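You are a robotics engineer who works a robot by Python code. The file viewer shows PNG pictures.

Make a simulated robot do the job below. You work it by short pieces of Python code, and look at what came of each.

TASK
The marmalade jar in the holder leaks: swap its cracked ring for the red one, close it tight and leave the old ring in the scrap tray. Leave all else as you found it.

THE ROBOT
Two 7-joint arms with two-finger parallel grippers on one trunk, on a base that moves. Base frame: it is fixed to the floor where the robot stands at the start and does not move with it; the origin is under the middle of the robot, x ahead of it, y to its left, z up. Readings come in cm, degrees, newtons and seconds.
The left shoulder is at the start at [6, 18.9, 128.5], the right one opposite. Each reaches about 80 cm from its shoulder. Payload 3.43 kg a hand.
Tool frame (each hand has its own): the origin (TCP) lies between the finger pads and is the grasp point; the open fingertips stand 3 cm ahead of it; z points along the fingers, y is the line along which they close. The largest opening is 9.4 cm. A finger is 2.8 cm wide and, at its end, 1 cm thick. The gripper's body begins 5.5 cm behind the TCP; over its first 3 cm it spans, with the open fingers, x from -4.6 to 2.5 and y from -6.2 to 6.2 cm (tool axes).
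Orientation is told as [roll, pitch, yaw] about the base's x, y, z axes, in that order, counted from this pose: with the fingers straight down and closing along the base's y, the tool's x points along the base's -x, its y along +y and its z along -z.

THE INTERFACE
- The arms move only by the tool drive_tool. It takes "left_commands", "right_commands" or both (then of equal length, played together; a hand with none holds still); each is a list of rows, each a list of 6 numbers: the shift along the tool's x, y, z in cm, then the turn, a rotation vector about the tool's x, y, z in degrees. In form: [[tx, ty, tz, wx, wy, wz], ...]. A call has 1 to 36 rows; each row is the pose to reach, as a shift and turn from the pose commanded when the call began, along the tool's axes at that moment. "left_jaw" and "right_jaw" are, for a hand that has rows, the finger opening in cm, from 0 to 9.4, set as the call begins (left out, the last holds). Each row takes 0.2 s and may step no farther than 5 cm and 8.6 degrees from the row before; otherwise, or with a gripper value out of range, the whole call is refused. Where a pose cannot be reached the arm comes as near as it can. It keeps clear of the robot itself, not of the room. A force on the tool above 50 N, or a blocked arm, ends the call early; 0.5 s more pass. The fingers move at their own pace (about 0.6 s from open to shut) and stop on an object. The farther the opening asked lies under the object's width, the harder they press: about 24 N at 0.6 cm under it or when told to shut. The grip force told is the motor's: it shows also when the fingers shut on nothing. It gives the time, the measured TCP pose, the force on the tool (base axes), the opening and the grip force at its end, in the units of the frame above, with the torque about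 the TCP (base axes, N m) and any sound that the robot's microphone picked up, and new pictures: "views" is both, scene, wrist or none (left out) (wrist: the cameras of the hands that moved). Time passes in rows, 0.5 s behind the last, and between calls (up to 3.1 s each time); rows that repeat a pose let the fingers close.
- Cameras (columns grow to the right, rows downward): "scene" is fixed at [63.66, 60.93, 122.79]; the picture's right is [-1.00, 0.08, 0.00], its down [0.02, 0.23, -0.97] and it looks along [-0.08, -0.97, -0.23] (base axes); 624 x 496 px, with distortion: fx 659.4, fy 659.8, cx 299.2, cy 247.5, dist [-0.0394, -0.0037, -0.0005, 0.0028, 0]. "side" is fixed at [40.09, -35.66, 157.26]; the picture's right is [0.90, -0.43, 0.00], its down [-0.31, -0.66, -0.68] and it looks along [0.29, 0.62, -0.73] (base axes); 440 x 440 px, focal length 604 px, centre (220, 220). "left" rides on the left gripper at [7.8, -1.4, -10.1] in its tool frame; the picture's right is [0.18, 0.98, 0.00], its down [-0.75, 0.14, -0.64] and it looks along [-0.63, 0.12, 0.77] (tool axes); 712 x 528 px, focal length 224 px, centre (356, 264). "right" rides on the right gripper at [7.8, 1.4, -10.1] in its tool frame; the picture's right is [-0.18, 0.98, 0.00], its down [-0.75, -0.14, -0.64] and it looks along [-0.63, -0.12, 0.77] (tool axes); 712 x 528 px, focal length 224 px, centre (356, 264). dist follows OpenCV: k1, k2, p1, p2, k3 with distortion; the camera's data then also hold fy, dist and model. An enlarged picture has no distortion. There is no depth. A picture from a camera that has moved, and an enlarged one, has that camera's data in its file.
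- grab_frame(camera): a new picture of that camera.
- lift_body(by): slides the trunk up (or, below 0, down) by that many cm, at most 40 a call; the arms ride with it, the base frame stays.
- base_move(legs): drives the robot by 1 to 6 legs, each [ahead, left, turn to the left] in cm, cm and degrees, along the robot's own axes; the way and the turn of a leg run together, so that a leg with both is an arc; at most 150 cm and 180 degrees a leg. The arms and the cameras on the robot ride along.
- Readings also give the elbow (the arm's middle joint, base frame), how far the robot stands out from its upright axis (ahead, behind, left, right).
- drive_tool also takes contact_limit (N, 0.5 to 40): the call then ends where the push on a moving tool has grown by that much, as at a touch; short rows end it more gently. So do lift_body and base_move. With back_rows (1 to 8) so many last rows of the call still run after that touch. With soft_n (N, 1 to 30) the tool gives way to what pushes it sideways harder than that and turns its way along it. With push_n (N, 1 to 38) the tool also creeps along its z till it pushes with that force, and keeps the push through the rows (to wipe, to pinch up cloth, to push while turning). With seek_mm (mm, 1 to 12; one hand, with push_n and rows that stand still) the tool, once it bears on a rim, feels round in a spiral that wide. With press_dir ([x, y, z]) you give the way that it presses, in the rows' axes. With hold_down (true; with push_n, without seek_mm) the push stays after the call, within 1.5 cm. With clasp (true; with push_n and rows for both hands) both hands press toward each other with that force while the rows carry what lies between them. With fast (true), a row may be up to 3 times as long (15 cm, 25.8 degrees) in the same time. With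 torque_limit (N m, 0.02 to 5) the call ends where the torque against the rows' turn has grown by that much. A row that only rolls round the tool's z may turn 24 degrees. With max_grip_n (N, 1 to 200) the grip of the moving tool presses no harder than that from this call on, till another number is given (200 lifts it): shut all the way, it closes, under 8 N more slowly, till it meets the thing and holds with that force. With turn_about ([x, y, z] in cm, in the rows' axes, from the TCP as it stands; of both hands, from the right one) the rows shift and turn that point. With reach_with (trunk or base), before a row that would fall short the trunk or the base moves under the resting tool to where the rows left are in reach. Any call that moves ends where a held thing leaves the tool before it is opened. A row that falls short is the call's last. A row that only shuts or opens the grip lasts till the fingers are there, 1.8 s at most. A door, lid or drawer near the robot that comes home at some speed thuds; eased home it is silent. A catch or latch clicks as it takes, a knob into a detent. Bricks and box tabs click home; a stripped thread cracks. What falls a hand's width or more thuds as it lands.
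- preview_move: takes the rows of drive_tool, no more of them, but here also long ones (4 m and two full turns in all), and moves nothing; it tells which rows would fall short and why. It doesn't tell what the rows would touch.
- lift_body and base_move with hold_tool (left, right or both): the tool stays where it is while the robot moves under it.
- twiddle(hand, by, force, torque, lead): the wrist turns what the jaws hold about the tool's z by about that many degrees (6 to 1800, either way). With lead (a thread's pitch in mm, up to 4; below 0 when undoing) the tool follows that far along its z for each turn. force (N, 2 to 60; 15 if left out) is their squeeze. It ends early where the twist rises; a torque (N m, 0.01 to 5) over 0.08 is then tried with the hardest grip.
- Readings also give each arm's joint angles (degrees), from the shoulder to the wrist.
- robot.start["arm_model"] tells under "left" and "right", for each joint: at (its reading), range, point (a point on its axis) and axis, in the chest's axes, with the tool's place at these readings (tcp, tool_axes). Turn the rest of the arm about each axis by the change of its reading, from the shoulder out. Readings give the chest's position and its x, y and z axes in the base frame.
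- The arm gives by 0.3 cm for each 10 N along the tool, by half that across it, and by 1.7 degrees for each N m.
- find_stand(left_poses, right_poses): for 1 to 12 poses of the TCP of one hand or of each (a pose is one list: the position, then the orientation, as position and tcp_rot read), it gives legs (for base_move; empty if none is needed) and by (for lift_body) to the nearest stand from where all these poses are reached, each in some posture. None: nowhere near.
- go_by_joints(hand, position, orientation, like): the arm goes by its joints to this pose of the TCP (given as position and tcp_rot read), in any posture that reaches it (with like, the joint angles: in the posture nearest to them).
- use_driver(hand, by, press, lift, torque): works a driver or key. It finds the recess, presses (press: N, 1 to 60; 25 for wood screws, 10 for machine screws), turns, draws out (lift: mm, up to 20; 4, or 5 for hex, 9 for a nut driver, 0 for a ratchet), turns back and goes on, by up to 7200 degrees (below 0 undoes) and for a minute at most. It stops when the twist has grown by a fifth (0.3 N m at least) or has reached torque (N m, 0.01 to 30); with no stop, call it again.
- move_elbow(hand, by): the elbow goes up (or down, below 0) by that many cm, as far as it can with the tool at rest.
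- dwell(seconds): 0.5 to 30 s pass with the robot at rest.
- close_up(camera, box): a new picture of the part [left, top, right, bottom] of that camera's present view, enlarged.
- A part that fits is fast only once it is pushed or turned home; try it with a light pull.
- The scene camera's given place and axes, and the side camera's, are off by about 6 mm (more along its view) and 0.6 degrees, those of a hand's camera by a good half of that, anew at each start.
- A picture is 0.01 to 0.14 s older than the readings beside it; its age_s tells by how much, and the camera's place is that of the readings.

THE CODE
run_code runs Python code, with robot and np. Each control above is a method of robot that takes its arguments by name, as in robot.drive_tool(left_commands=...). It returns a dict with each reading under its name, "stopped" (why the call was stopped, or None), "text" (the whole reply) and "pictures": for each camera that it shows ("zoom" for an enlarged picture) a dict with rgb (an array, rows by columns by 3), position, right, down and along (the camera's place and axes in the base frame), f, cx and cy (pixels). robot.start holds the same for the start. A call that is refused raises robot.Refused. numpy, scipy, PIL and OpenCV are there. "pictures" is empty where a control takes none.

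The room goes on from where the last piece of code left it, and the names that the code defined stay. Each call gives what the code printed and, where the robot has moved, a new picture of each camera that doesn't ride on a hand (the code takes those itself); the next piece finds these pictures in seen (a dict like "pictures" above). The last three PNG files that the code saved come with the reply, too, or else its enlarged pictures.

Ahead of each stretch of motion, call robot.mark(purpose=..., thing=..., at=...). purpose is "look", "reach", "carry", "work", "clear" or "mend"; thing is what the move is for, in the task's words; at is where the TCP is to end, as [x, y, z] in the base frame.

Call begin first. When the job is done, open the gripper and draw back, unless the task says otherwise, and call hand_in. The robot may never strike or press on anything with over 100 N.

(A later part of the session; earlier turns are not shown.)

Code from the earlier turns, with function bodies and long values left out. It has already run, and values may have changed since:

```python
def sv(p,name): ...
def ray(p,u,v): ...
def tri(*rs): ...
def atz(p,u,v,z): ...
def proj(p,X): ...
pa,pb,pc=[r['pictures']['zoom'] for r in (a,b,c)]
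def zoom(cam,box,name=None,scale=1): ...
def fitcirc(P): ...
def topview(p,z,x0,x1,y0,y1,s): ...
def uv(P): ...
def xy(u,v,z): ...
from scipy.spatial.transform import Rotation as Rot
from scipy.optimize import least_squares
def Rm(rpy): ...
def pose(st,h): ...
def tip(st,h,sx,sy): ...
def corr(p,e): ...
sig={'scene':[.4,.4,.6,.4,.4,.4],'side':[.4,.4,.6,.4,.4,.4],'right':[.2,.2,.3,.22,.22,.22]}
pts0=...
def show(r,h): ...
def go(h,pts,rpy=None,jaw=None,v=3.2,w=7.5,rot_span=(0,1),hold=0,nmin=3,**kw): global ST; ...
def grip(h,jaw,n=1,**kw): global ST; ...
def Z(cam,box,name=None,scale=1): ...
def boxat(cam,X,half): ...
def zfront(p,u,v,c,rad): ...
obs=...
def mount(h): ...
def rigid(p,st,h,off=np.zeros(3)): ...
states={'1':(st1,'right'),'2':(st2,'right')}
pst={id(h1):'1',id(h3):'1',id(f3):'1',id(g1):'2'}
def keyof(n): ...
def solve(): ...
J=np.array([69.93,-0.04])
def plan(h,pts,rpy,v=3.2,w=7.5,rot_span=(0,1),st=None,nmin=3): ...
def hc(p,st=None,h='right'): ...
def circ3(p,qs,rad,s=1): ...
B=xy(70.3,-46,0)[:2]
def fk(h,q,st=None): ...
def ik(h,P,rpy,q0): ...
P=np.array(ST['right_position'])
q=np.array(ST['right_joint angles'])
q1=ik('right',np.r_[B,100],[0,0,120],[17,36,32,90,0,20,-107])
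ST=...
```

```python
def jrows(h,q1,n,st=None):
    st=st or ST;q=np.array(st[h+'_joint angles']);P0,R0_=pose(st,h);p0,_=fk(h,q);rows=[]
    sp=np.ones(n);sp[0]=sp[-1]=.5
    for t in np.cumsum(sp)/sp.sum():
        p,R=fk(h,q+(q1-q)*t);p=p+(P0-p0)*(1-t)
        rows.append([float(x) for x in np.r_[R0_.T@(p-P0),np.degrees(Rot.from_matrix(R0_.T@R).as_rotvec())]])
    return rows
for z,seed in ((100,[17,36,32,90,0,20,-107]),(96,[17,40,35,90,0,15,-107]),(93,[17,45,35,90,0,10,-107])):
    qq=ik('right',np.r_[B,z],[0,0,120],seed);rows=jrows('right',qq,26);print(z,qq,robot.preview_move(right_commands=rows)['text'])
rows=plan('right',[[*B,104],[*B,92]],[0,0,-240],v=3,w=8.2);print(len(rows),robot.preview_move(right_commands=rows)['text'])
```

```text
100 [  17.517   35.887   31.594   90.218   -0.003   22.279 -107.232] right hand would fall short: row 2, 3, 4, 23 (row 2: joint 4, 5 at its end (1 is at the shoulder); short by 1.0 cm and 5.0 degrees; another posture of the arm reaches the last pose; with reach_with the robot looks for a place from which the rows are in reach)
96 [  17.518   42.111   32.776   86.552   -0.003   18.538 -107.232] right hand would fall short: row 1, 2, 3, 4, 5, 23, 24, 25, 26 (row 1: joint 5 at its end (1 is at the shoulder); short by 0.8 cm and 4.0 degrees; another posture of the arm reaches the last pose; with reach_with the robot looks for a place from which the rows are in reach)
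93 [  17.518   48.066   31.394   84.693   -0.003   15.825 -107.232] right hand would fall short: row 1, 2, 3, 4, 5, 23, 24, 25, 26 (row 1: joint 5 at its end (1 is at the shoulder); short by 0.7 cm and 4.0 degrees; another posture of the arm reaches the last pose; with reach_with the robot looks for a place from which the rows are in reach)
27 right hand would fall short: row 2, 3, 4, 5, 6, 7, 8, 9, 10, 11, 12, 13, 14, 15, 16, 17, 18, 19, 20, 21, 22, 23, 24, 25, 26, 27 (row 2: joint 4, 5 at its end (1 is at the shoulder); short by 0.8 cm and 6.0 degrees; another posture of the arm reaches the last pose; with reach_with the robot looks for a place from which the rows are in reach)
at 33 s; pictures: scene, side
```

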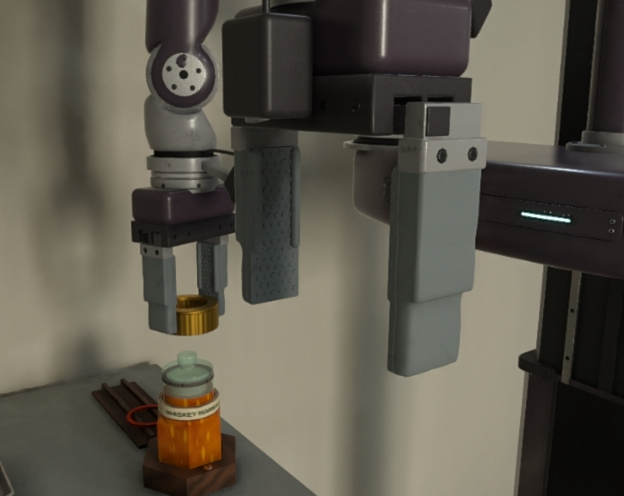

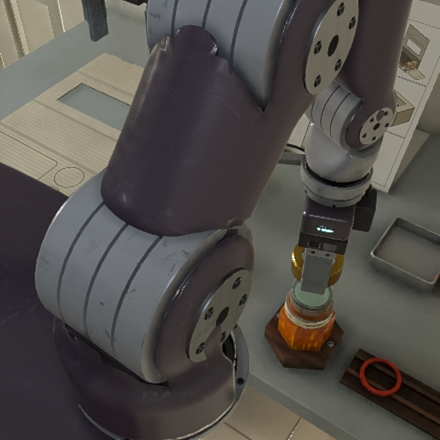

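```python
def jrows2(h,qf,n,st=None,verbose=False):
    st=st or ST;q=np.array(st[h+'_joint angles']);P0,R0_=pose(st,h);p0,_=fk(h,q);rows=[];Rp=R0_;mx=0
    sp=np.ones(n);sp[0]=sp[-1]=.5
    for t in np.cumsum(sp)/sp.sum():
        p,R=fk(h,qf(t));p=p+(P0-p0)*(1-t);mx=max(mx,np.degrees(Rot.from_matrix(Rp.T@R).magnitude()));Rp=R
        if verbose: print(uv(p).round(1),round(np.degrees(np.arccos(min(1,-R[2,2]))),1),qf(t).round(0))
        rows.append([float(x) for x in np.r_[R0_.T@(p-P0),np.degrees(Rot.from_matrix(R0_.T@R).as_rotvec())]])
    return rows,mx
q=np.array(ST['right_joint angles'])
def mk(qq,d):
    def qf(t):
        x=q+(qq-q)*t;x[4]=q[4]+(qq[4]-q[4])*np.clip((t-d)/(1-d),0,1);x[6]=q[6]+(qq[6]-q[6])*np.clip(t/d,0,1);return x
    return qf
for z,seed in ((100,[17,36,32,90,0,20,-107]),(96,[17,40,35,90,0,15,-107])):
  for d in (.2,.3):
    qq=ik('right',np.r_[B,z],[0,0,120],seed);rows,mx=jrows2('right',mk(qq,d),29);print(z,d,mx,robot.preview_move(right_commands=rows)['text'])
```

```text
100 0.2 7.796766286847764 right hand would fall short: row 1, 2, 3, 4, 26, 27, 28, 29 (row 1: joint 5 at its end (1 is at the shoulder); short by 0.7 cm and 3.0 degrees; another posture of the arm reaches the last pose; with reach_with the robot looks for a place from which the rows are in reach)
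100 0.3 8.79359930359767 right hand would fall short: row 1, 2, 3, 4, 26 (row 1: joint 5 at its end (1 is at the shoulder); short by 0.7 cm and 2.0 degrees; another posture of the arm reaches the last pose; with reach_with the robot looks for a place from which the rows are in reach)
96 0.2 7.7507393692136075 right hand would fall short: row 1, 2, 3, 4, 5, 26, 27, 28, 29 (row 1: joint 5 at its end (1 is at the shoulder); short by 0.7 cm and 3.0 degrees; another posture of the arm reaches the last pose; with reach_with the robot looks for a place from which the rows are in reach)
96 0.3 8.75251581939827 right hand would fall short: row 1, 2, 3, 4, 5, 26, 27, 28, 29 (row 1: joint 5 at its end (1 is at the shoulder); short by 0.7 cm and 2.0 degrees; another posture of the arm reaches the last pose; with reach_with the robot looks for a place from which the rows are in reach)
at 33 s; pictures: scene, side
```

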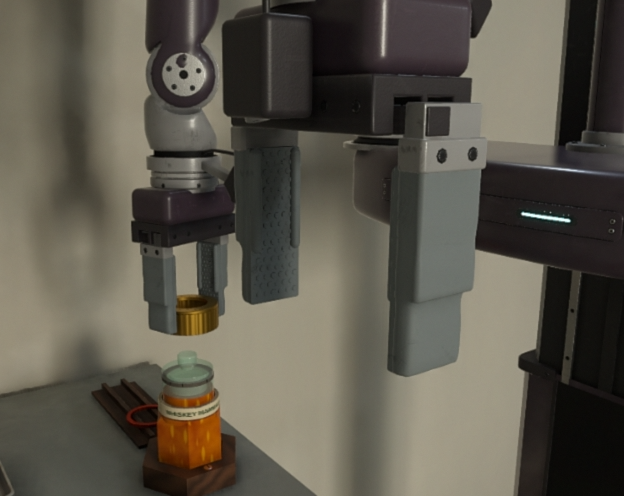

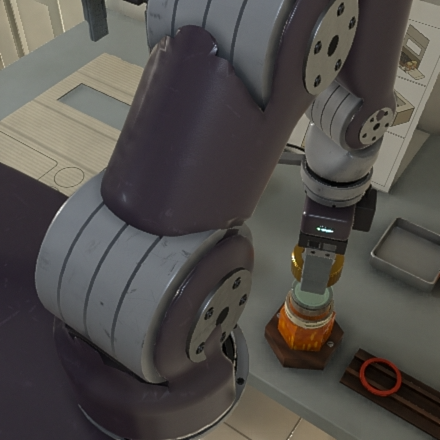

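```python
for z,lk in ((100,None),(104.5,[17.5,30,32,90,0,28,-107]),(104.5,None)):
    try:
        kw={} if lk is None else {'like':lk}
        ST=robot.go_by_joints(hand='right',position=[float(B[0]),float(B[1]),z],orientation=[0,0,120],**kw);show(ST,'right');break
    except robot.Refused as e: print(z,lk,e)
k1=robot.grab_frame(camera='right')['pictures']['right'];sv(k1,'a.png');st4=ST
print(ST['chest position'],ST['left_position'])
```

```text
100 None it found no way there; nothing moved
104.5 [17.5, 30, 32, 90, 0, 28, -107] it found no way there; nothing moved
104.5 None it found no way there; nothing moved
[31.49, 0.09, 128.45] [60.21, 35.23, 116.13]
at 33 s; pictures: scene, side, a.png
```

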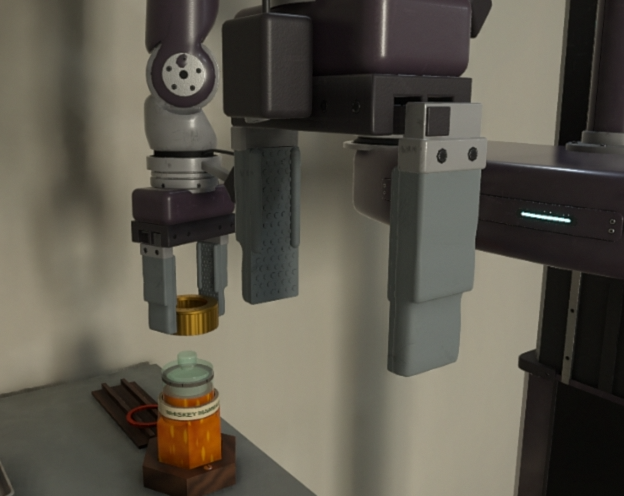

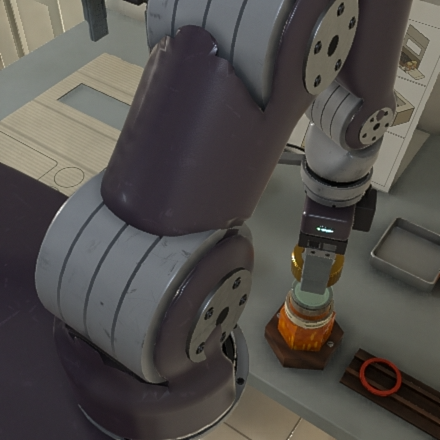

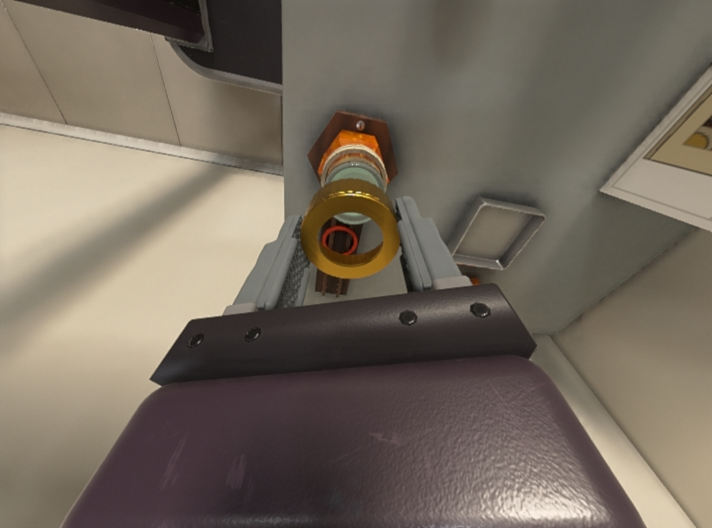

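```python
def shoulder(h,st=None):
    st=st or ST;return np.array(st['chest position'])+np.array(st['chest axes']).T@np.array(robot.start['arm_model'][h]['point'][1])
SH=shoulder('right');P0,R0_=pose(ST,'right')
def frame(p):
    o=np.r_[(p-SH)[:2],0];o/=np.linalg.norm(o);return o,np.cross([0,0,1],o)
o,l=frame(P0);print('tilt now a,b',np.degrees(R0_[:,2]@o),np.degrees(R0_[:,2]@l))
from scipy.interpolate import PchipInterpolator as PC
def cone(a0,b0,t1,zend=92,n=32,verbose=False):
    rows=[];Rp=R0_;mx=0;sp=np.ones(n);sp[0]=sp[-1]=.5
    o,l=frame(P0);ai,bi=np.degrees(R0_[:,2]@o),np.degrees(R0_[:,2]@l)
    fa=PC([0,t1*.75,t1,1],[ai,a0,a0,0]);fb=PC([0,t1*.35,t1,1],[bi,b0,0,0]);fp=PC([0,.3,.7,1],[0,.6,1,1]);fz=PC([0,.25,1],[P0[2],P0[2],zend])
    for t in np.cumsum(sp)/sp.sum():
        p=np.r_[P0[:2]+(B-P0[:2])*fp(t),fz(t)];o,l=frame(p)
        d=np.radians(fa(t))*o+np.radians(fb(t))*l
        R=Rot.from_rotvec(np.cross([0,0,-1],d)).as_matrix()@Rm([0,0,-39-201*t])
        mx=max(mx,np.degrees(Rot.from_matrix(Rp.T@R).magnitude()));Rp=R
        if verbose: print(uv(p).round(1),np.round([fa(t),fb(t)],1))
        rows.append([float(x) for x in np.r_[R0_.T@(p-P0),np.degrees(Rot.from_matrix(R0_.T@R).as_rotvec())]])
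    return rows,mx
sg=np.sign(R0_[:,2]@l)
for a0 in (12,17,22):
  for b0 in (6,10):
    for t1 in (.55,.72):
        rows,mx=cone(a0,sg*b0,t1);print(a0,b0,t1,round(mx,1),robot.preview_move(right_commands=rows)['text'][:200])
```

```text
tilt now a,b 0.680942851788317 0.7114830574552288
12 6 0.55 6.8 right hand would fall short: row 29, 30, 31, 32 (row 29: joint 7 at its end (1 is at the shoulder); short by 0.7 cm and 309.0 degrees; another posture of the arm reaches the last pose; with reach_with
12 6 0.72 6.8 right hand would fall short: row 29, 30, 31, 32 (row 29: joint 7 at its end (1 is at the shoulder); short by 0.7 cm and 309.0 degrees; another posture of the arm reaches the last pose; with reach_with
12 10 0.55 7.0 right hand would fall short: row 29, 30, 31, 32 (row 29: joint 7 at its end (1 is at the shoulder); short by 0.7 cm and 309.0 degrees; another posture of the arm reaches the last pose; with reach_with
12 10 0.72 6.8 right hand would fall short: row 29, 30, 31, 32 (row 29: joint 7 at its end (1 is at the shoulder); short by 0.7 cm and 309.0 degrees; another posture of the arm reaches the last pose; with reach_with
17 6 0.55 6.9 right hand would fall short: row 29, 30, 31, 32 (row 29: joint 7 at its end (1 is at the shoulder); short by 0.7 cm and 309.0 degrees; another posture of the arm reaches the last pose; with reach_with
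17 6 0.72 7.2 right hand would fall short: row 29, 30, 31, 32 (row 29: joint 5 at its end (1 is at the shoulder); short by 0.4 cm and 188.0 degrees; another posture of the arm reaches the last pose; with reach_with
17 10 0.55 7.2 right hand would fall short: row 29, 30, 31, 32 (row 29: joint 7 at its end (1 is at the shoulder); short by 0.7 cm and 309.0 degrees; another posture of the arm reaches the last pose; with reach_with
17 10 0.72 7.2 right hand would fall short: row 29, 30, 31, 32 (row 29: joint 5 at its end (1 is at the shoulder); short by 0.4 cm and 189.0 degrees; another posture of the arm reaches the last pose; with reach_with
22 6 0.55 7.2 right hand would fall short: row 29, 30, 31, 32 (row 29: joint 5 at its end (1 is at the shoulder); short by 0.4 cm and 193.0 degrees; another posture of the arm reaches the last pose; with reach_with
22 6 0.72 7.6 right hand would fall short: row 29, 30, 31, 32 (row 29: joint 5 at its end (1 is at the shoulder); short by 0.4 cm and 181.0 degrees; another posture of the arm reaches the last pose; with reach_with
22 10 0.55 7.4 right hand would fall short: row 29, 30, 31, 32 (row 29: joint 5 at its end (1 is at the shoulder); short by 0.4 cm and 193.0 degrees; another posture of the arm reaches the last pose; with reach_with
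22 10 0.72 7.6 right hand would fall short: row 29, 30, 31, 32 (row 29: joint 5 at its end (1 is at the shoulder); short by 0.4 cm and 181.0 degrees; another posture of the arm reaches the last pose; with reach_with
at 33 s; pictures: scene, side
```

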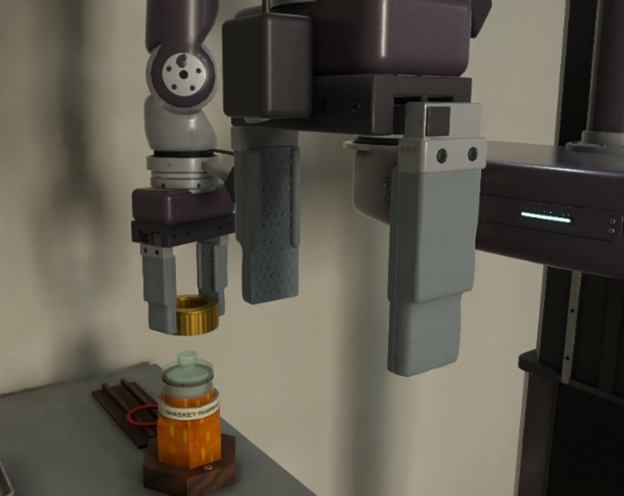

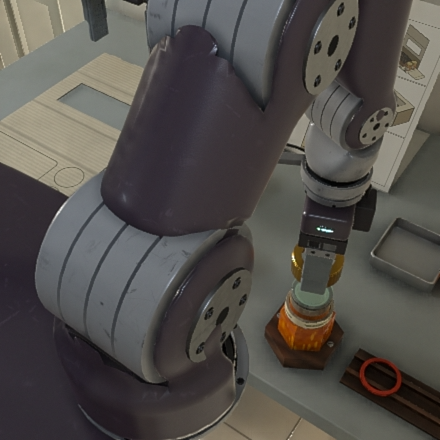

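```python
def unwrap(rows):
    out=[];pv=np.zeros(3)
    for r in rows:
        w=np.array(r[3:]);m=np.linalg.norm(w)
        if m>1e-6:
            alt=w*(m-360)/m
            if np.linalg.norm(alt-pv)<np.linalg.norm(w-pv): w=alt
        pv=w;out.append(list(r[:3])+[float(x) for x in w])
    return out
def rowto(p,rpy): return [float(x) for x in np.r_[R0_.T@(np.array(p)-P0),np.degrees(Rot.from_matrix(R0_.T@Rm(rpy)).as_rotvec())]]
for a0 in (9,12,15,19):
  for b0 in (6,10):
    for t1 in (.6,.75):
        rows,mx=cone(a0,sg*b0,t1,n=29);rows=unwrap(rows+[rowto([*B,88.4],[0,0,120]),rowto([*B,108],[0,0,120]),rowto(xy(81.7,-41.5,100),[0,0,120])])
        print(a0,b0,t1,round(mx,1),robot.preview_move(right_commands=rows)['text'][:170])
```

```text
9 6 0.6 7.4 right hand would fall short: row 15, 16, 17, 18, 19, 20, 21, 22, 23, 24, 25, 26, 27, 28, 29, 30, 31, 32 (row 15: joint 5 at its end (1 is at the shoulder); short by 0.7 c
9 6 0.75 7.4 right hand would fall short: row 18, 19, 20, 21, 22, 23, 24, 25, 26, 27, 28, 29, 30, 31, 32 (row 18: joint 5 at its end (1 is at the shoulder); short by 0.5 cm and 5.0 de
9 10 0.6 7.6 right hand would fall short: row 15, 16, 17, 18, 19, 20, 21, 22, 23, 24, 25, 26, 27, 28, 29, 30, 31, 32 (row 15: joint 5 at its end (1 is at the shoulder); short by 0.4 c
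9 10 0.75 7.5 right hand would fall short: row 19, 20, 21, 22, 23, 24, 25, 26, 27, 28, 29, 30, 31, 32 (row 19: joint 5 at its end (1 is at the shoulder); short by 0.6 cm and 6.0 degree
12 6 0.6 7.4 every row is in reach
12 6 0.75 7.6 every row is in reach
12 10 0.6 7.7 every row is in reach
12 10 0.75 7.6 every row is in reach
15 6 0.6 7.5 every row is in reach
15 6 0.75 7.9 every row is in reach
15 10 0.6 7.8 every row is in reach
15 10 0.75 7.9 every row is in reach
19 6 0.6 7.7 every row is in reach
19 6 0.75 8.3 every row is in reach
19 10 0.6 7.9 every row is in reach
19 10 0.75 8.3 every row is in reach
at 33 s; pictures: scene, side
```

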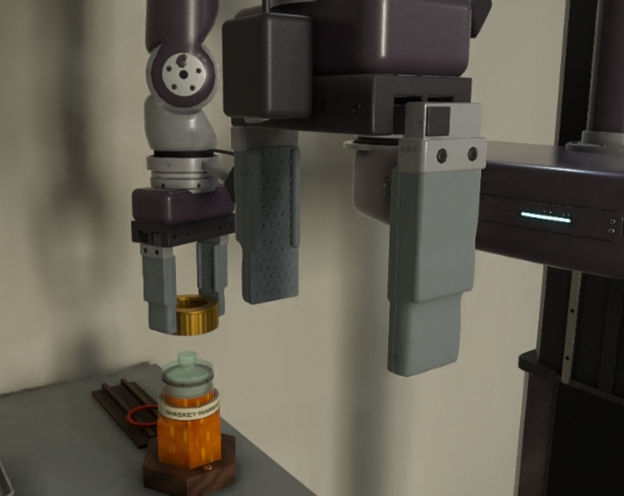

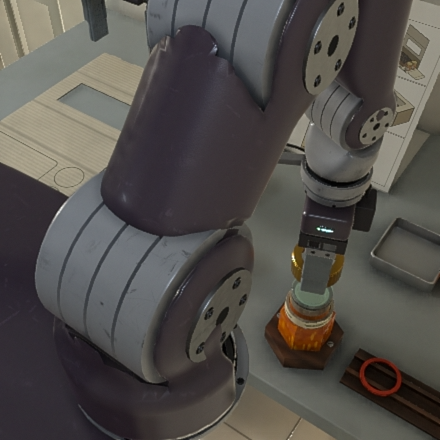

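```python
rows,mx=cone(15,sg*8,.62,n=28);rows=unwrap(rows);print(mx,robot.preview_move(right_commands=rows)['text'])
ST=robot.drive_tool(right_commands=rows);show(ST,'right')
k1=robot.grab_frame(camera='right')['pictures']['right'];sv(k1,'a.png');st4=ST
k2=zoom('scene',[0,350,180,493],'b.png',1.4)
print(ST['chest position'],ST['left_position'])
```

```text
7.89581556488606 every row is in reach
t 39.5 stopped None position=[84.08, -4.65, 92.12] tcp_rot=[0.6, 0.8, 120.2] ft_force=[0.2, 0.0, -0.8] moment=[0.06, 0.01, -0.02] opening=5.88 grasp_force=23.9 joint angles=[17.3, 69.2, -9.4, 109.1, -4.9, 11.4, -102.3]
  > right joints allow a turn about the tool's z of: [270.0, -70.0]
[31.39, 0.07, 127.98] [60.21, 35.19, 116.14]
at 39 s; pictures: scene, side, a.png, b.png
```

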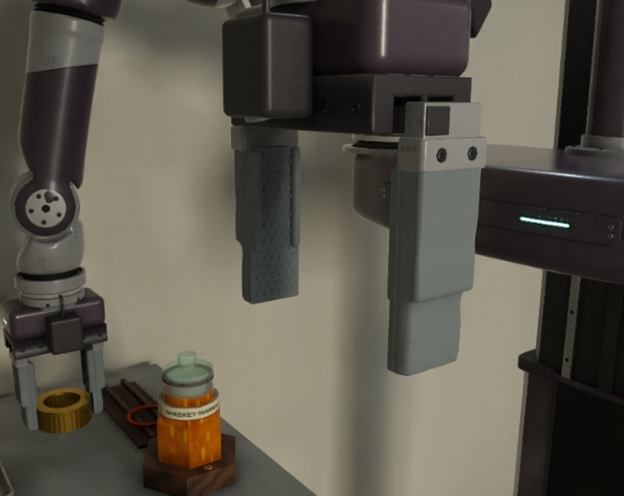

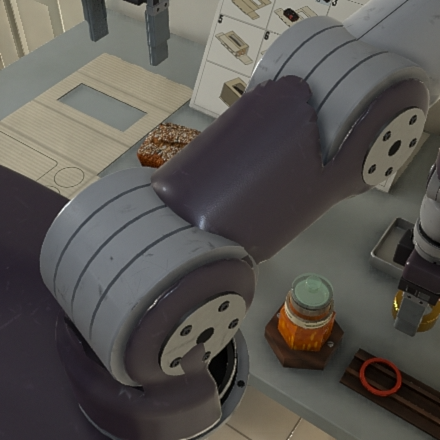

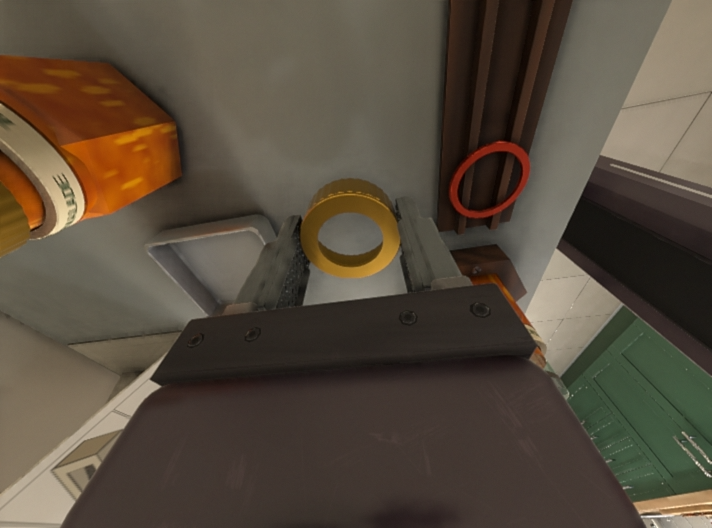

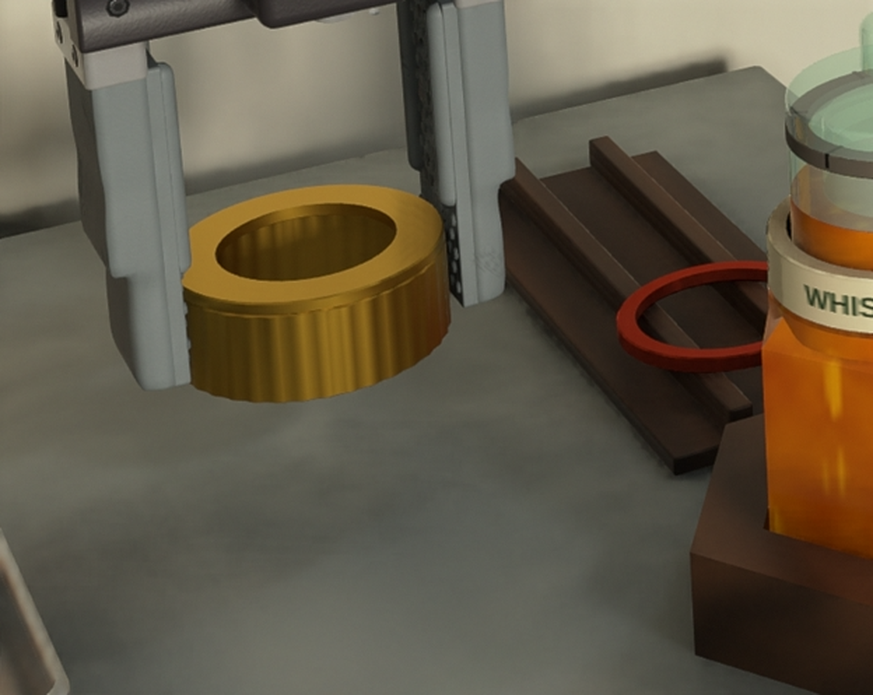

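```python
k3=zoom('right',[420,125,570,236],'a.png',1.4)
go('right',[[*B,88.0]],[0,0,120],v=.5,rot_span=(0,.6),contact_limit=3)
k4=zoom('scene',[0,375,150,494],'b.png',1.4)
k5=zoom('right',[246,158,466,321],'c.png',1.4);st5=ST
```

```text
t 42.0 stopped stopped in row 10 (right hand): the force on the tool changed by as much as was asked; the commanded pose now lies on the row's line, as far along as the tool got position=[83.95, -4.71, 88.3] tcp_rot=[0.2, -0.1, 120.2] ft_force=[0.3, 1.1, -1.2] moment=[-0.01, -0.04, 0.01] opening=5.88 grasp_force=23.7 joint angles=[17.6, 74.8, -7.9, 104.6, 0.1, 8.6, -107.6]
  > right joints allow a turn about the tool's z of: [280.0, -60.0]
  > stopped in row 10 (right hand): the force on the tool changed by as much as was asked; the commanded pose now lies on the row's line, as far along as the tool got
at 42 s; pictures: scene, side, a.png, b.png, c.png
```

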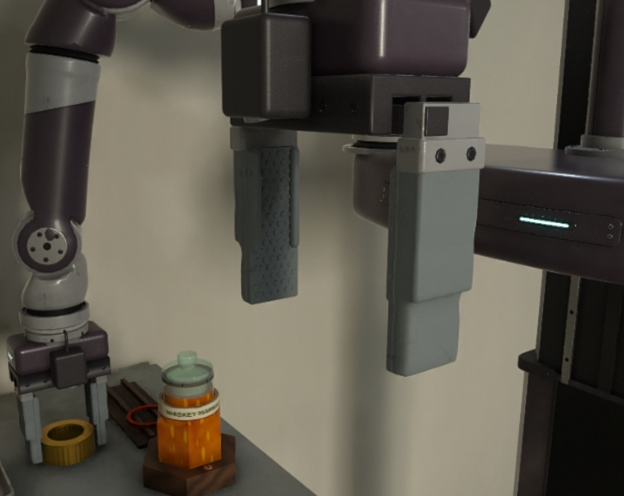

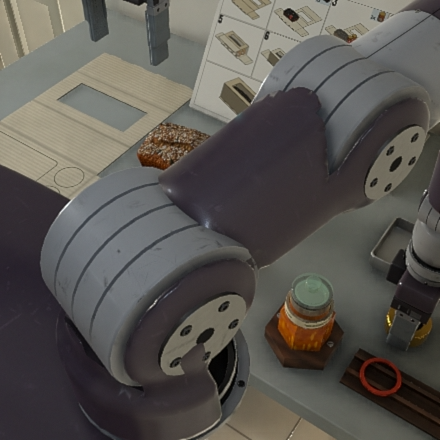

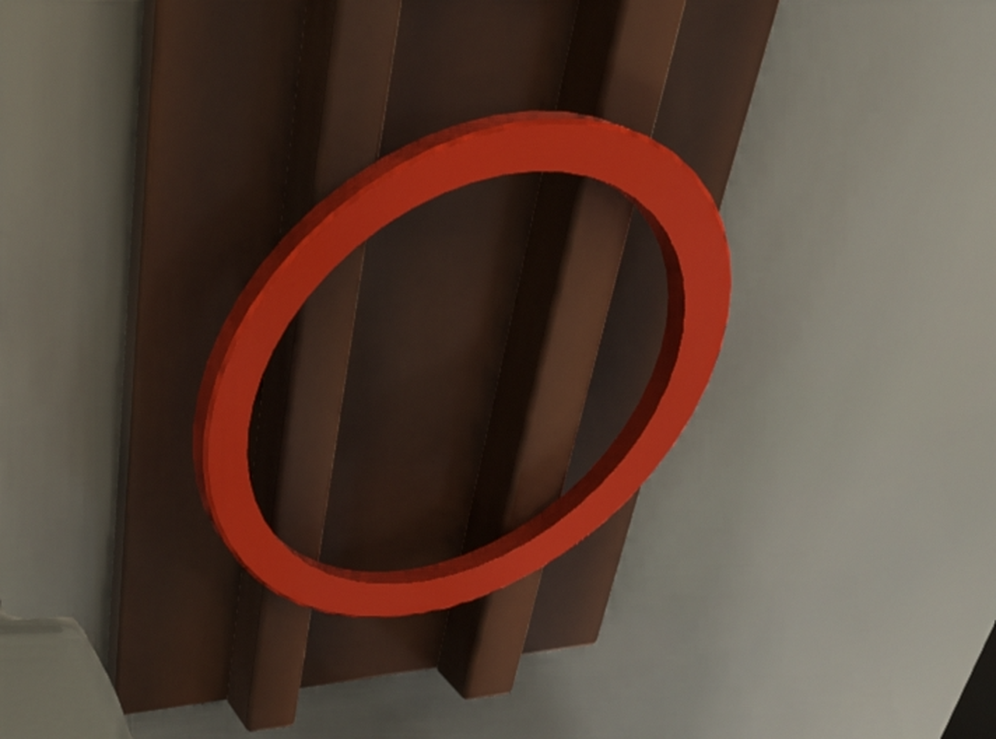

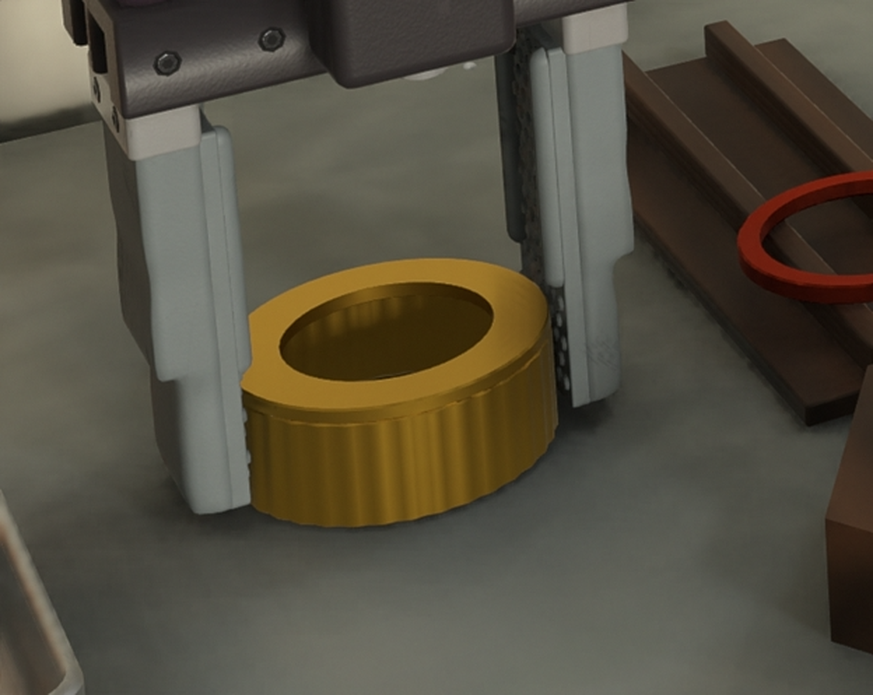

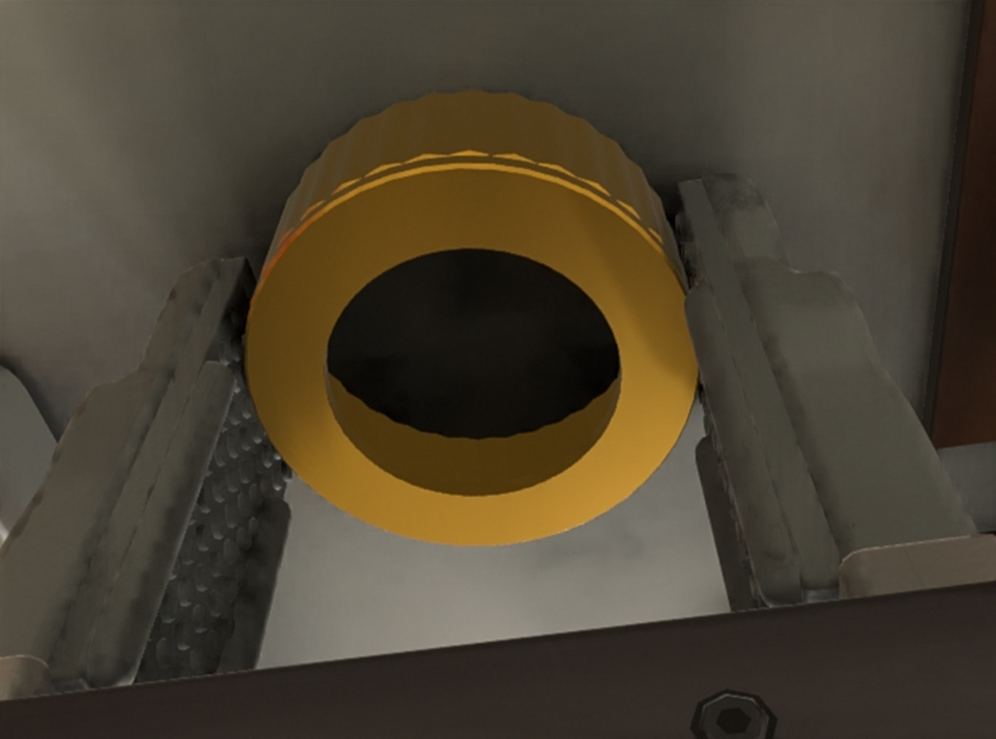

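```python
BAND=np.array(ST['right_position'])
W=xy(68.5,-47.5,101.5)
robot.mark(purpose='clear',thing='screw band of the marmalade jar',at=[float(x) for x in W])
grip('right',7.2)
go('right',[[*BAND[:2],97],W],[0,0,120])
robot.mark(purpose='reach',thing='glass lid of the marmalade jar',at=[69.93,-0.04,99.95])
go('left',[[*J,111],[*J,102.5]],[0,0,-60],jaw=3.6,v=3.8,w=8,rot_span=(0,.9))
st6=ST
l1=zoom('left',[256,140,456,288],'a.png',1.4)
l2=zoom('scene',[130,305,260,408],'b.png',1.6)
l3=zoom('side',[270,240,360,330],'c.png',2)
```

```text
t 42.6 stopped None position=[83.94, -4.76, 88.3] tcp_rot=[0.2, -0.1, 119.7] ft_force=[-0.3, -0.7, -0.3] moment=[0.02, 0.02, 0.01] opening=7.27 grasp_force=0.1 joint angles=[17.7, 74.8, -7.9, 104.5, 0.2, 8.7, -107.3]
  > right joints allow a turn about the tool's z of: [280.0, -60.0]
t 44.2 stopped None position=[82.96, -7.04, 101.61] tcp_rot=[-0.2, 0.0, 120.2] ft_force=[0.4, -0.2, -0.3] moment=[-0.01, 0.0, 0.04] opening=7.27 grasp_force=0.1 joint angles=[20.7, 52.0, -8.9, 119.8, 0.4, 16.8, -111.0]
  > right joints allow a turn about the tool's z of: [280.0, -60.0]
t 47.5 stopped None position=[70.03, -0.34, 102.51] tcp_rot=[-0.4, 0.5, -60.1] ft_force=[0.1, 0.4, -0.3] moment=[-0.04, -0.03, -0.01] opening=3.66 grasp_force=0.1 joint angles=[-54.8, 57.2, -2.3, 88.9, 0.1, 36.5, -35.7]
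  > left joints allow a turn about the tool's z of: [130.0, -200.0]
at 47 s; pictures: scene, side, a.png, b.png, c.png
```

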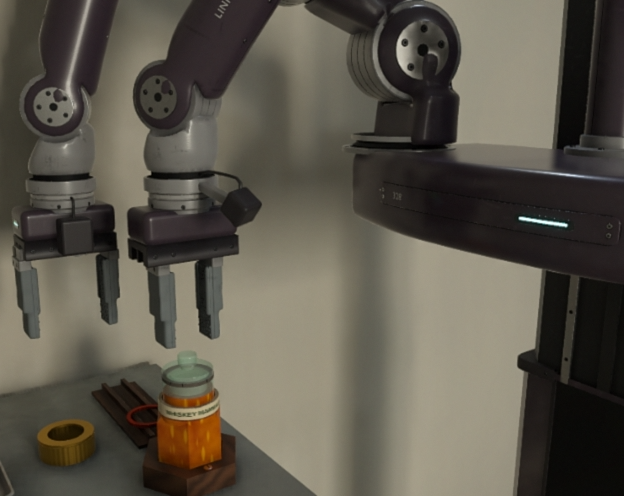

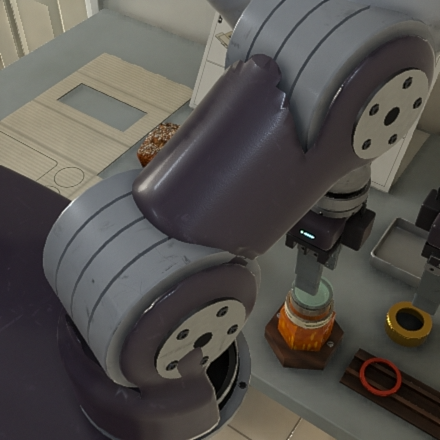

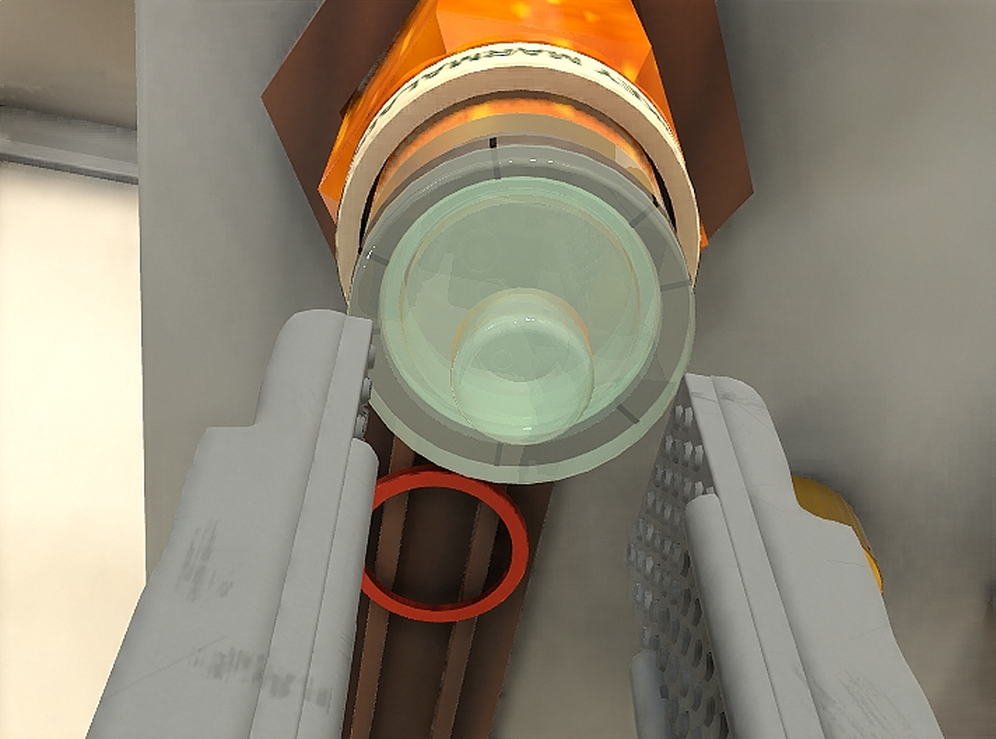

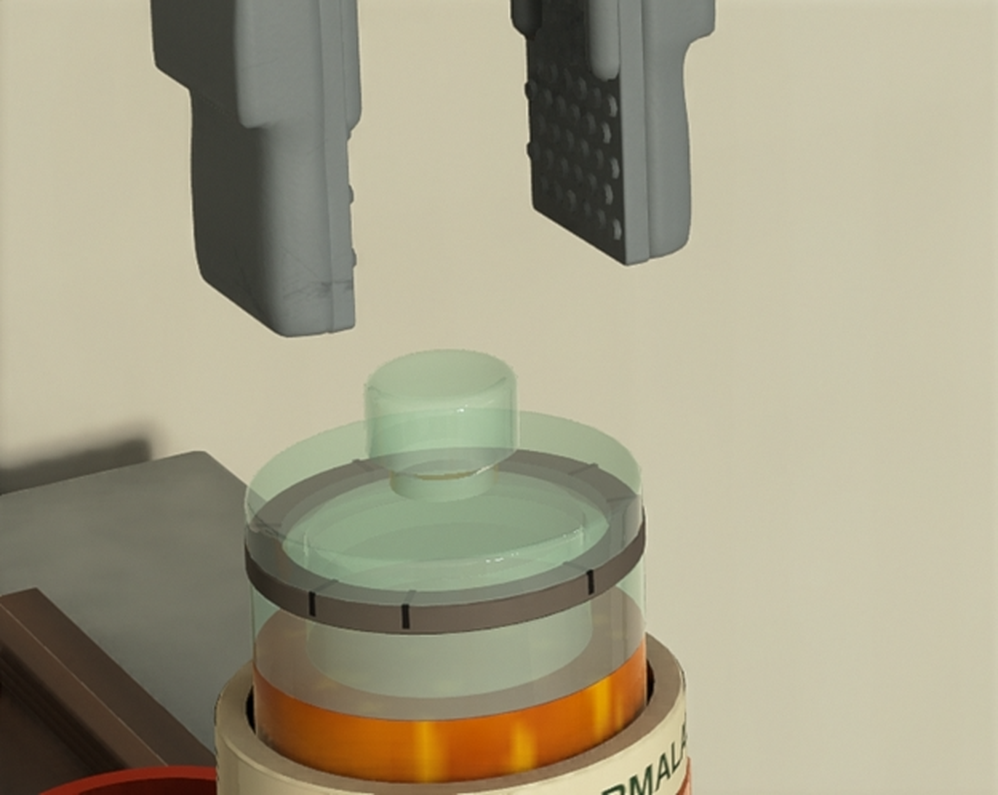

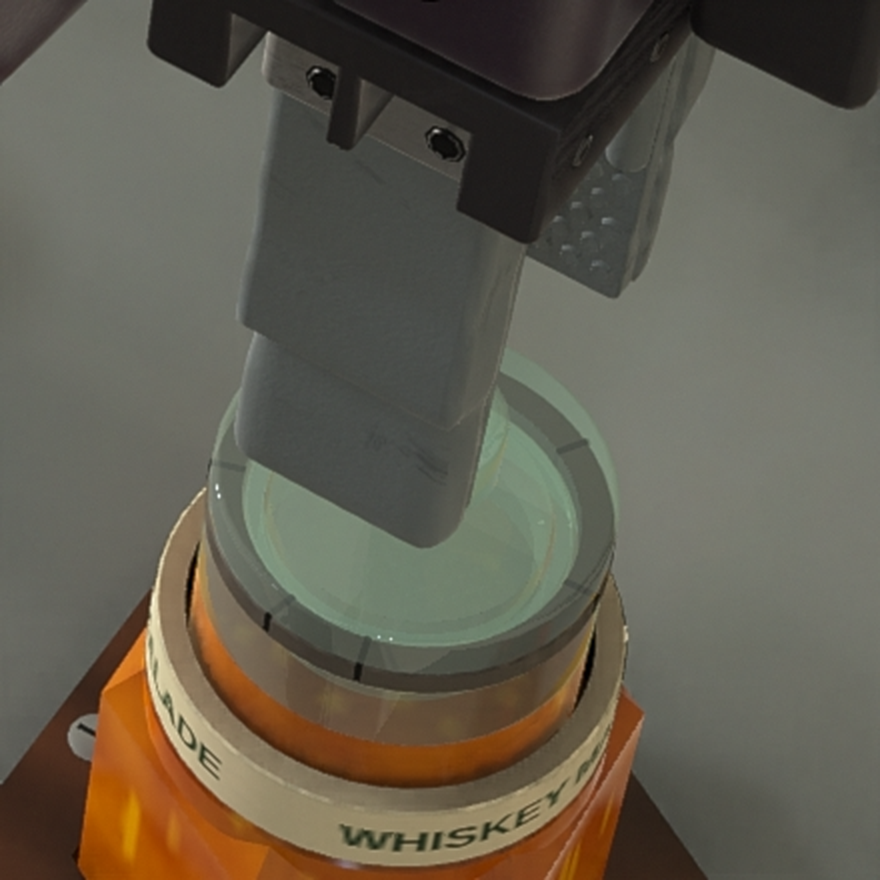

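```python
cams=['scene','side','right','left'];sig['left']=sig['right']
states.update({'4':(st4,'right'),'5':(st5,'right'),'6':(st6,'left')});pst.update({id(k3):'4',id(k5):'5',id(l1):'6'})
def O(c,p,s,q,n): obs.append((c,p,(q[0]/s,q[1]/s),n))
O('scene',l2,1.6,(356,328),tip(st6,'left',1,1));O('scene',l2,1.6,(626,266),tip(st6,'left',1,-1));O('scene',l2,1.6,(533,208),tip(st6,'left',-1,-1))
O('side',l3,2,(615,298),tip(st6,'left',-1,1))
O('left',l1,1.4,(372,319),tip(st6,'left',1,-1));O('left',l1,1.4,(686,373),tip(st6,'left',1,1));O('left',l1,1.4,(628,548),tip(st6,'left',-1,1))
O('scene',k2,1.4,(190,383),tip(st4,'right',-1,-1));O('scene',k2,1.4,(464,306),tip(st4,'right',-1,1))
O('scene',k4,1.4,(250,505),tip(st5,'right',-1,-1));O('scene',k4,1.4,(573,407),tip(st5,'right',-1,1))
O('right',k5,1.4,(246,257),tip(st5,'right',1,-1));O('right',k5,1.4,(678,182),tip(st5,'right',1,1));O('right',k3,1.4,(596,642),'rackB')
pts0.update(c3=[68.6,2.2,96],c2=[70.2,2.5,96],c5=[67.5,-1,96])
O('scene',l2,1.6,(590,570),'c3');O('left',l1,1.4,(493,148),'c3');O('side',l3,2,(212,463),'c3')
O('scene',l2,1.6,(406,604),'c2');O('left',l1,1.4,(654,204),'c2')
O('side',l3,2,(269,613),'c5');O('left',l1,1.4,(362,253),'c5')
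E,Pn=solve()
sc=corr(l2,E['scene']);sd=corr(l3,E['side']);lc=corr(rigid(l1,st6,'left',Pn['6']),E['left'])
print('knob top',tri(ray(sc,441/1.6,377/1.6),ray(lc,522/1.4,378/1.4)))
print('ring top',zfront(sc,430/1.6,605/1.6,J,2.6),'bottom',zfront(sc,430/1.6,634/1.6,J,2.6),'knob bottom',zfront(sc,440/1.6,477/1.6,J,.95),'lid top',zfront(sc,440/1.6,500/1.6,J,.7))
print('old ring inner',fitcirc([atz(lc,u/1.4,v/1.4,Pn['c3'][2]) for u,v in [(515,177),(662,305),(380,315),(600,418),(440,418)]]),fitcirc([atz(sd,u/2,v/2,Pn['c3'][2]) for u,v in [(243,500),(578,540),(420,646),(295,600)]]))
rc=corr(rigid(k3,st4,'right',Pn['4']),E['right'])
for z in (86.4,86.55,86.7):
  print(z,'red inner',fitcirc([atz(rc,u/1.4,v/1.4,z) for u,v in [(545,171),(685,290),(385,583),(247,440),(366,241),(570,510)]]),fitcirc([atz(corr(pc,E['side']),u,v,z) for u,v in [(212,150),(285,212),(235,262),(162,197)]]))
print('red outer',fitcirc([atz(rc,u/1.4,v/1.4,86.55) for u,v in [(555,121),(731,275),(380,617),(204,450),(640,490)]]))
```

```text
{'scene': array([-0.339,  0.214, -1.264,  0.329,  0.385, -0.314]), 'side': array([-0.053, -0.037,  0.502, -0.098,  0.206, -0.079]), 'right': array([ 0.307,  0.202,  0.27 , -0.097,  0.217, -0.254]), 'left': array([-0.165, -0.019,  0.635, -0.041, -0.061,  0.042])}
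{'screw': array([68.008,  3.392, 87.463]), 'rackA': array([76.111, -4.739, 85.377]), 'rackB': array([70.889, -7.68 , 85.379]), 'rackC': array([ 84.403, -19.211,  85.37 ]), 'railC': array([ 83.272, -19.951,  86.108]), 'band': array([69.981, -0.051, 96.861]), 'c3': array([68.022,  1.632, 95.994]), 'c2': array([70.269,  2.545, 96.002]), 'c5': array([67.486, -0.728, 96.058]), '1': array([ 0.02 , -0.052, -0.022]), '2': array([ 0.044, -0.015,  0.064]), '4': array([ 0.007, -0.092,  0.033]), '5': array([ 0.008, -0.012,  0.017]), '6': array([-0.104,  0.123, -0.077])}
[1.937 2.925 1.375 2.941 0.091]
('cost', np.float64(27.875871082799705), 176, np.float64(2.1178359877831516), 'sd', array([0.049, 0.052, 0.097]))
knob top (array([69.96,  0.02, 98.03]), [0.04, 0.04])
ring top 95.99474611210844 bottom 95.60002235630805 knob bottom 97.02429141595822 lid top 96.59872427016728
old ring inner (array([69.964, -0.017]), np.float64(2.145), np.float64(0.008)) (array([69.956, -0.069]), np.float64(2.123), np.float64(0.008))
86.4 red inner (array([75.419, -9.773]), np.float64(2.191), np.float64(0.01)) (array([75.68 , -9.734]), np.float64(2.147), np.float64(0.019))
86.55 red inner (array([75.522, -9.792]), np.float64(2.17), np.float64(0.01)) (array([75.605, -9.788]), np.float64(2.143), np.float64(0.019))
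86.7 red inner (array([75.626, -9.811]), np.float64(2.15), np.float64(0.01)) (array([75.529, -9.843]), np.float64(2.138), np.float64(0.019))
red outer (array([75.524, -9.785]), np.float64(2.617), np.float64(0.012))
at 47 s; pictures: none, as the robot has not moved
```

```python
J=np.array([69.96,-0.03])
go('left',[[70.01,-0.07,99.93]],[-0.1,0.1,-60],v=1.2)
grip('left',0,max_grip_n=15);st7=ST
l4=zoom('left',[256,140,456,288],'a.png',1.4)
l5=zoom('scene',[140,335,244,418],'b.png',1.6)
```

```text
t 49.2 stopped None position=[69.85, 0.19, 99.86] tcp_rot=[0.2, 0.0, -60.1] ft_force=[-0.1, 0.6, -0.5] moment=[-0.02, 0.0, 0.07] opening=3.66 grasp_force=0.0 joint angles=[-54.4, 59.6, -0.8, 88.2, -0.2, 32.7, -35.8]
  > left joints allow a turn about the tool's z of: [130.0, -200.0]
t 50.4 stopped None position=[69.83, 0.24, 99.88] tcp_rot=[0.2, 0.0, -60.1] ft_force=[-0.8, -0.6, 0.0] moment=[-0.02, -0.01, -0.01] opening=1.86 grasp_force=14.0 joint angles=[-54.4, 59.5, -0.7, 88.4, -0.2, 32.6, -35.7]
  > left joints allow a turn about the tool's z of: [130.0, -200.0]
at 50 s; pictures: scene, side, a.png, b.png
```

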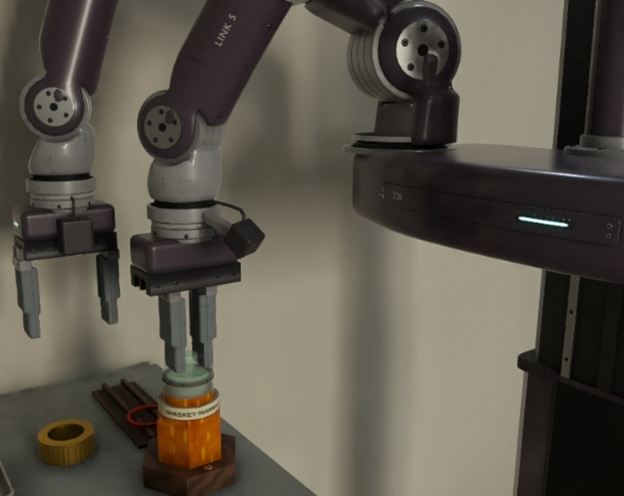

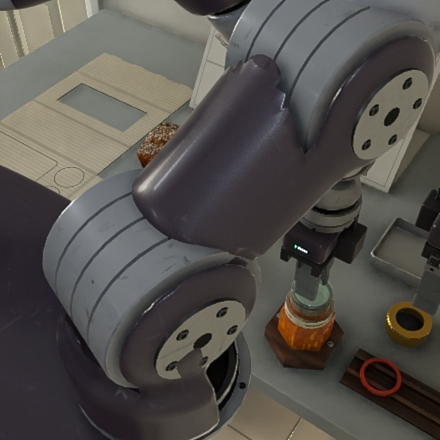

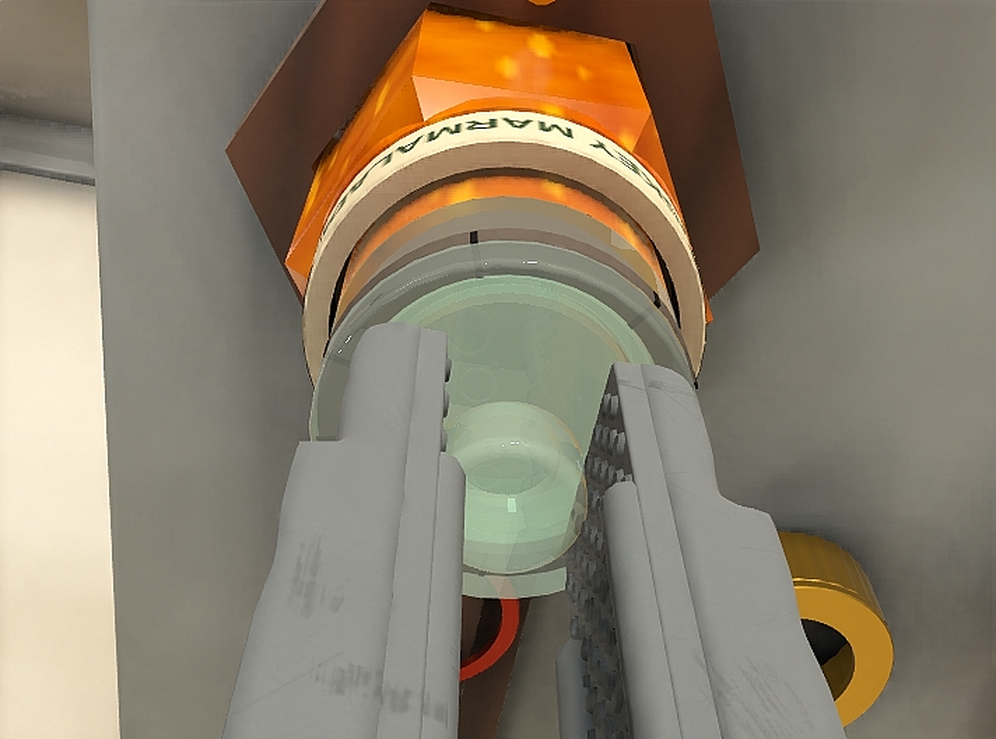

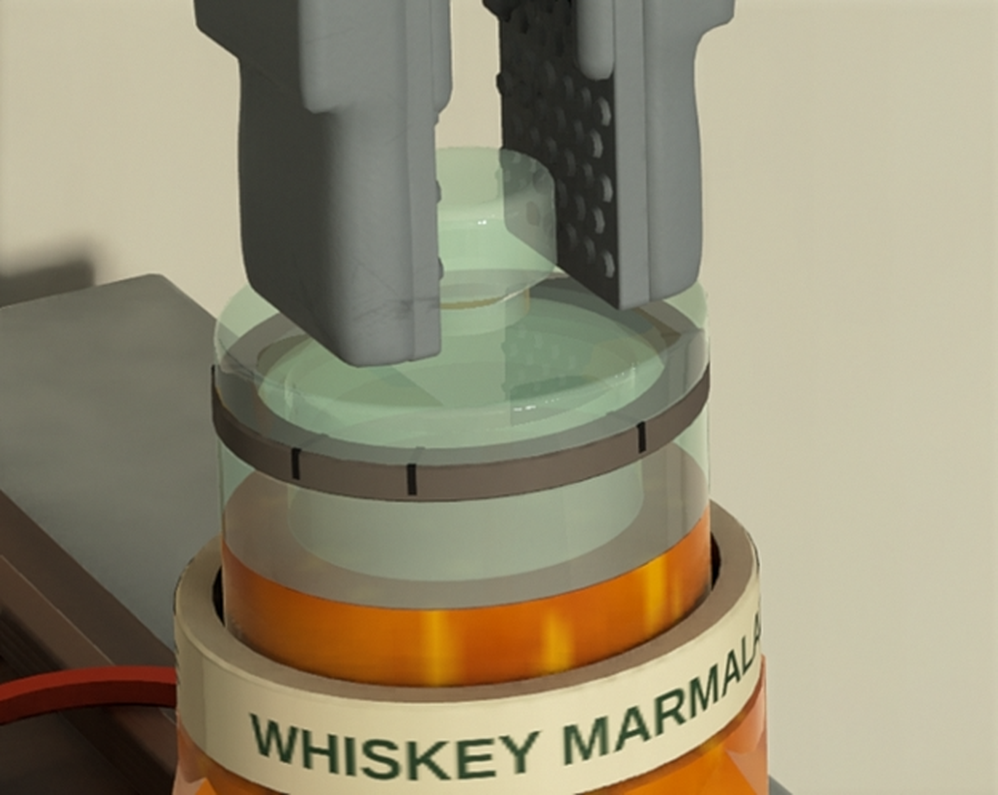

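```python
LID=np.array([69.84,0.22,99.87]);PARK=xy(53,-18,109)
CMD={}
def cmdstate(h): return {h+'_position':CMD[h][0],h+'_tcp_rot':CMD[h][1]}
def go(h,pts,rpy=None,jaw=None,v=3.2,w=7.5,rot_span=(0,1),hold=0,nmin=3,dry=False,**kw):
    global ST
    rows=unwrap(plan(h,pts,rpy,v,w,rot_span,st=cmdstate(h),nmin=nmin));rows+=[rows[-1]]*hold
    a={h+'_commands':rows};pv=robot.preview_move(**a)['text']
    if dry or 'every row' not in pv:
        print(np.array(plan.path).round(1),pv)
        if dry: return
        raise RuntimeError('short')
    if jaw is not None:a[h+'_jaw']=jaw
    ST=robot.drive_tool(**a,**kw);show(ST,h)
    CMD[h]=(np.array(ST[h+'_position'] if ST['stopped'] else pts[-1],float),np.array(CMD[h][1] if rpy is None else rpy,float));return ST
CMD['left']=(LID,np.array([0.2,0,-60.1]));CMD['right']=(np.array(ST['right_position']),np.array(ST['right_tcp_rot']));print(CMD['right'])
robot.mark(purpose='carry',thing='glass lid of the marmalade jar',at=[float(x) for x in PARK])
go('left',[LID+[0,0,3]],v=1,contact_limit=12)
l6=zoom('scene',[130,305,260,408],'b.png',1.6)
```

```text
(array([ 82.89,  -6.99, 101.53]), array([ -0.2,   0. , 120.2]))
t 52.2 stopped None position=[69.65, 0.1, 103.02] tcp_rot=[0.2, 0.0, -60.0] ft_force=[0.1, -0.5, 0.0] moment=[0.0, 0.0, 0.0] opening=1.86 grasp_force=13.8 joint angles=[-54.5, 55.6, -1.4, 90.1, -0.3, 35.5, -35.6]
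  > left joints allow a turn about the tool's z of: [130.0, -200.0]
at 52 s; pictures: scene, side, b.png
```

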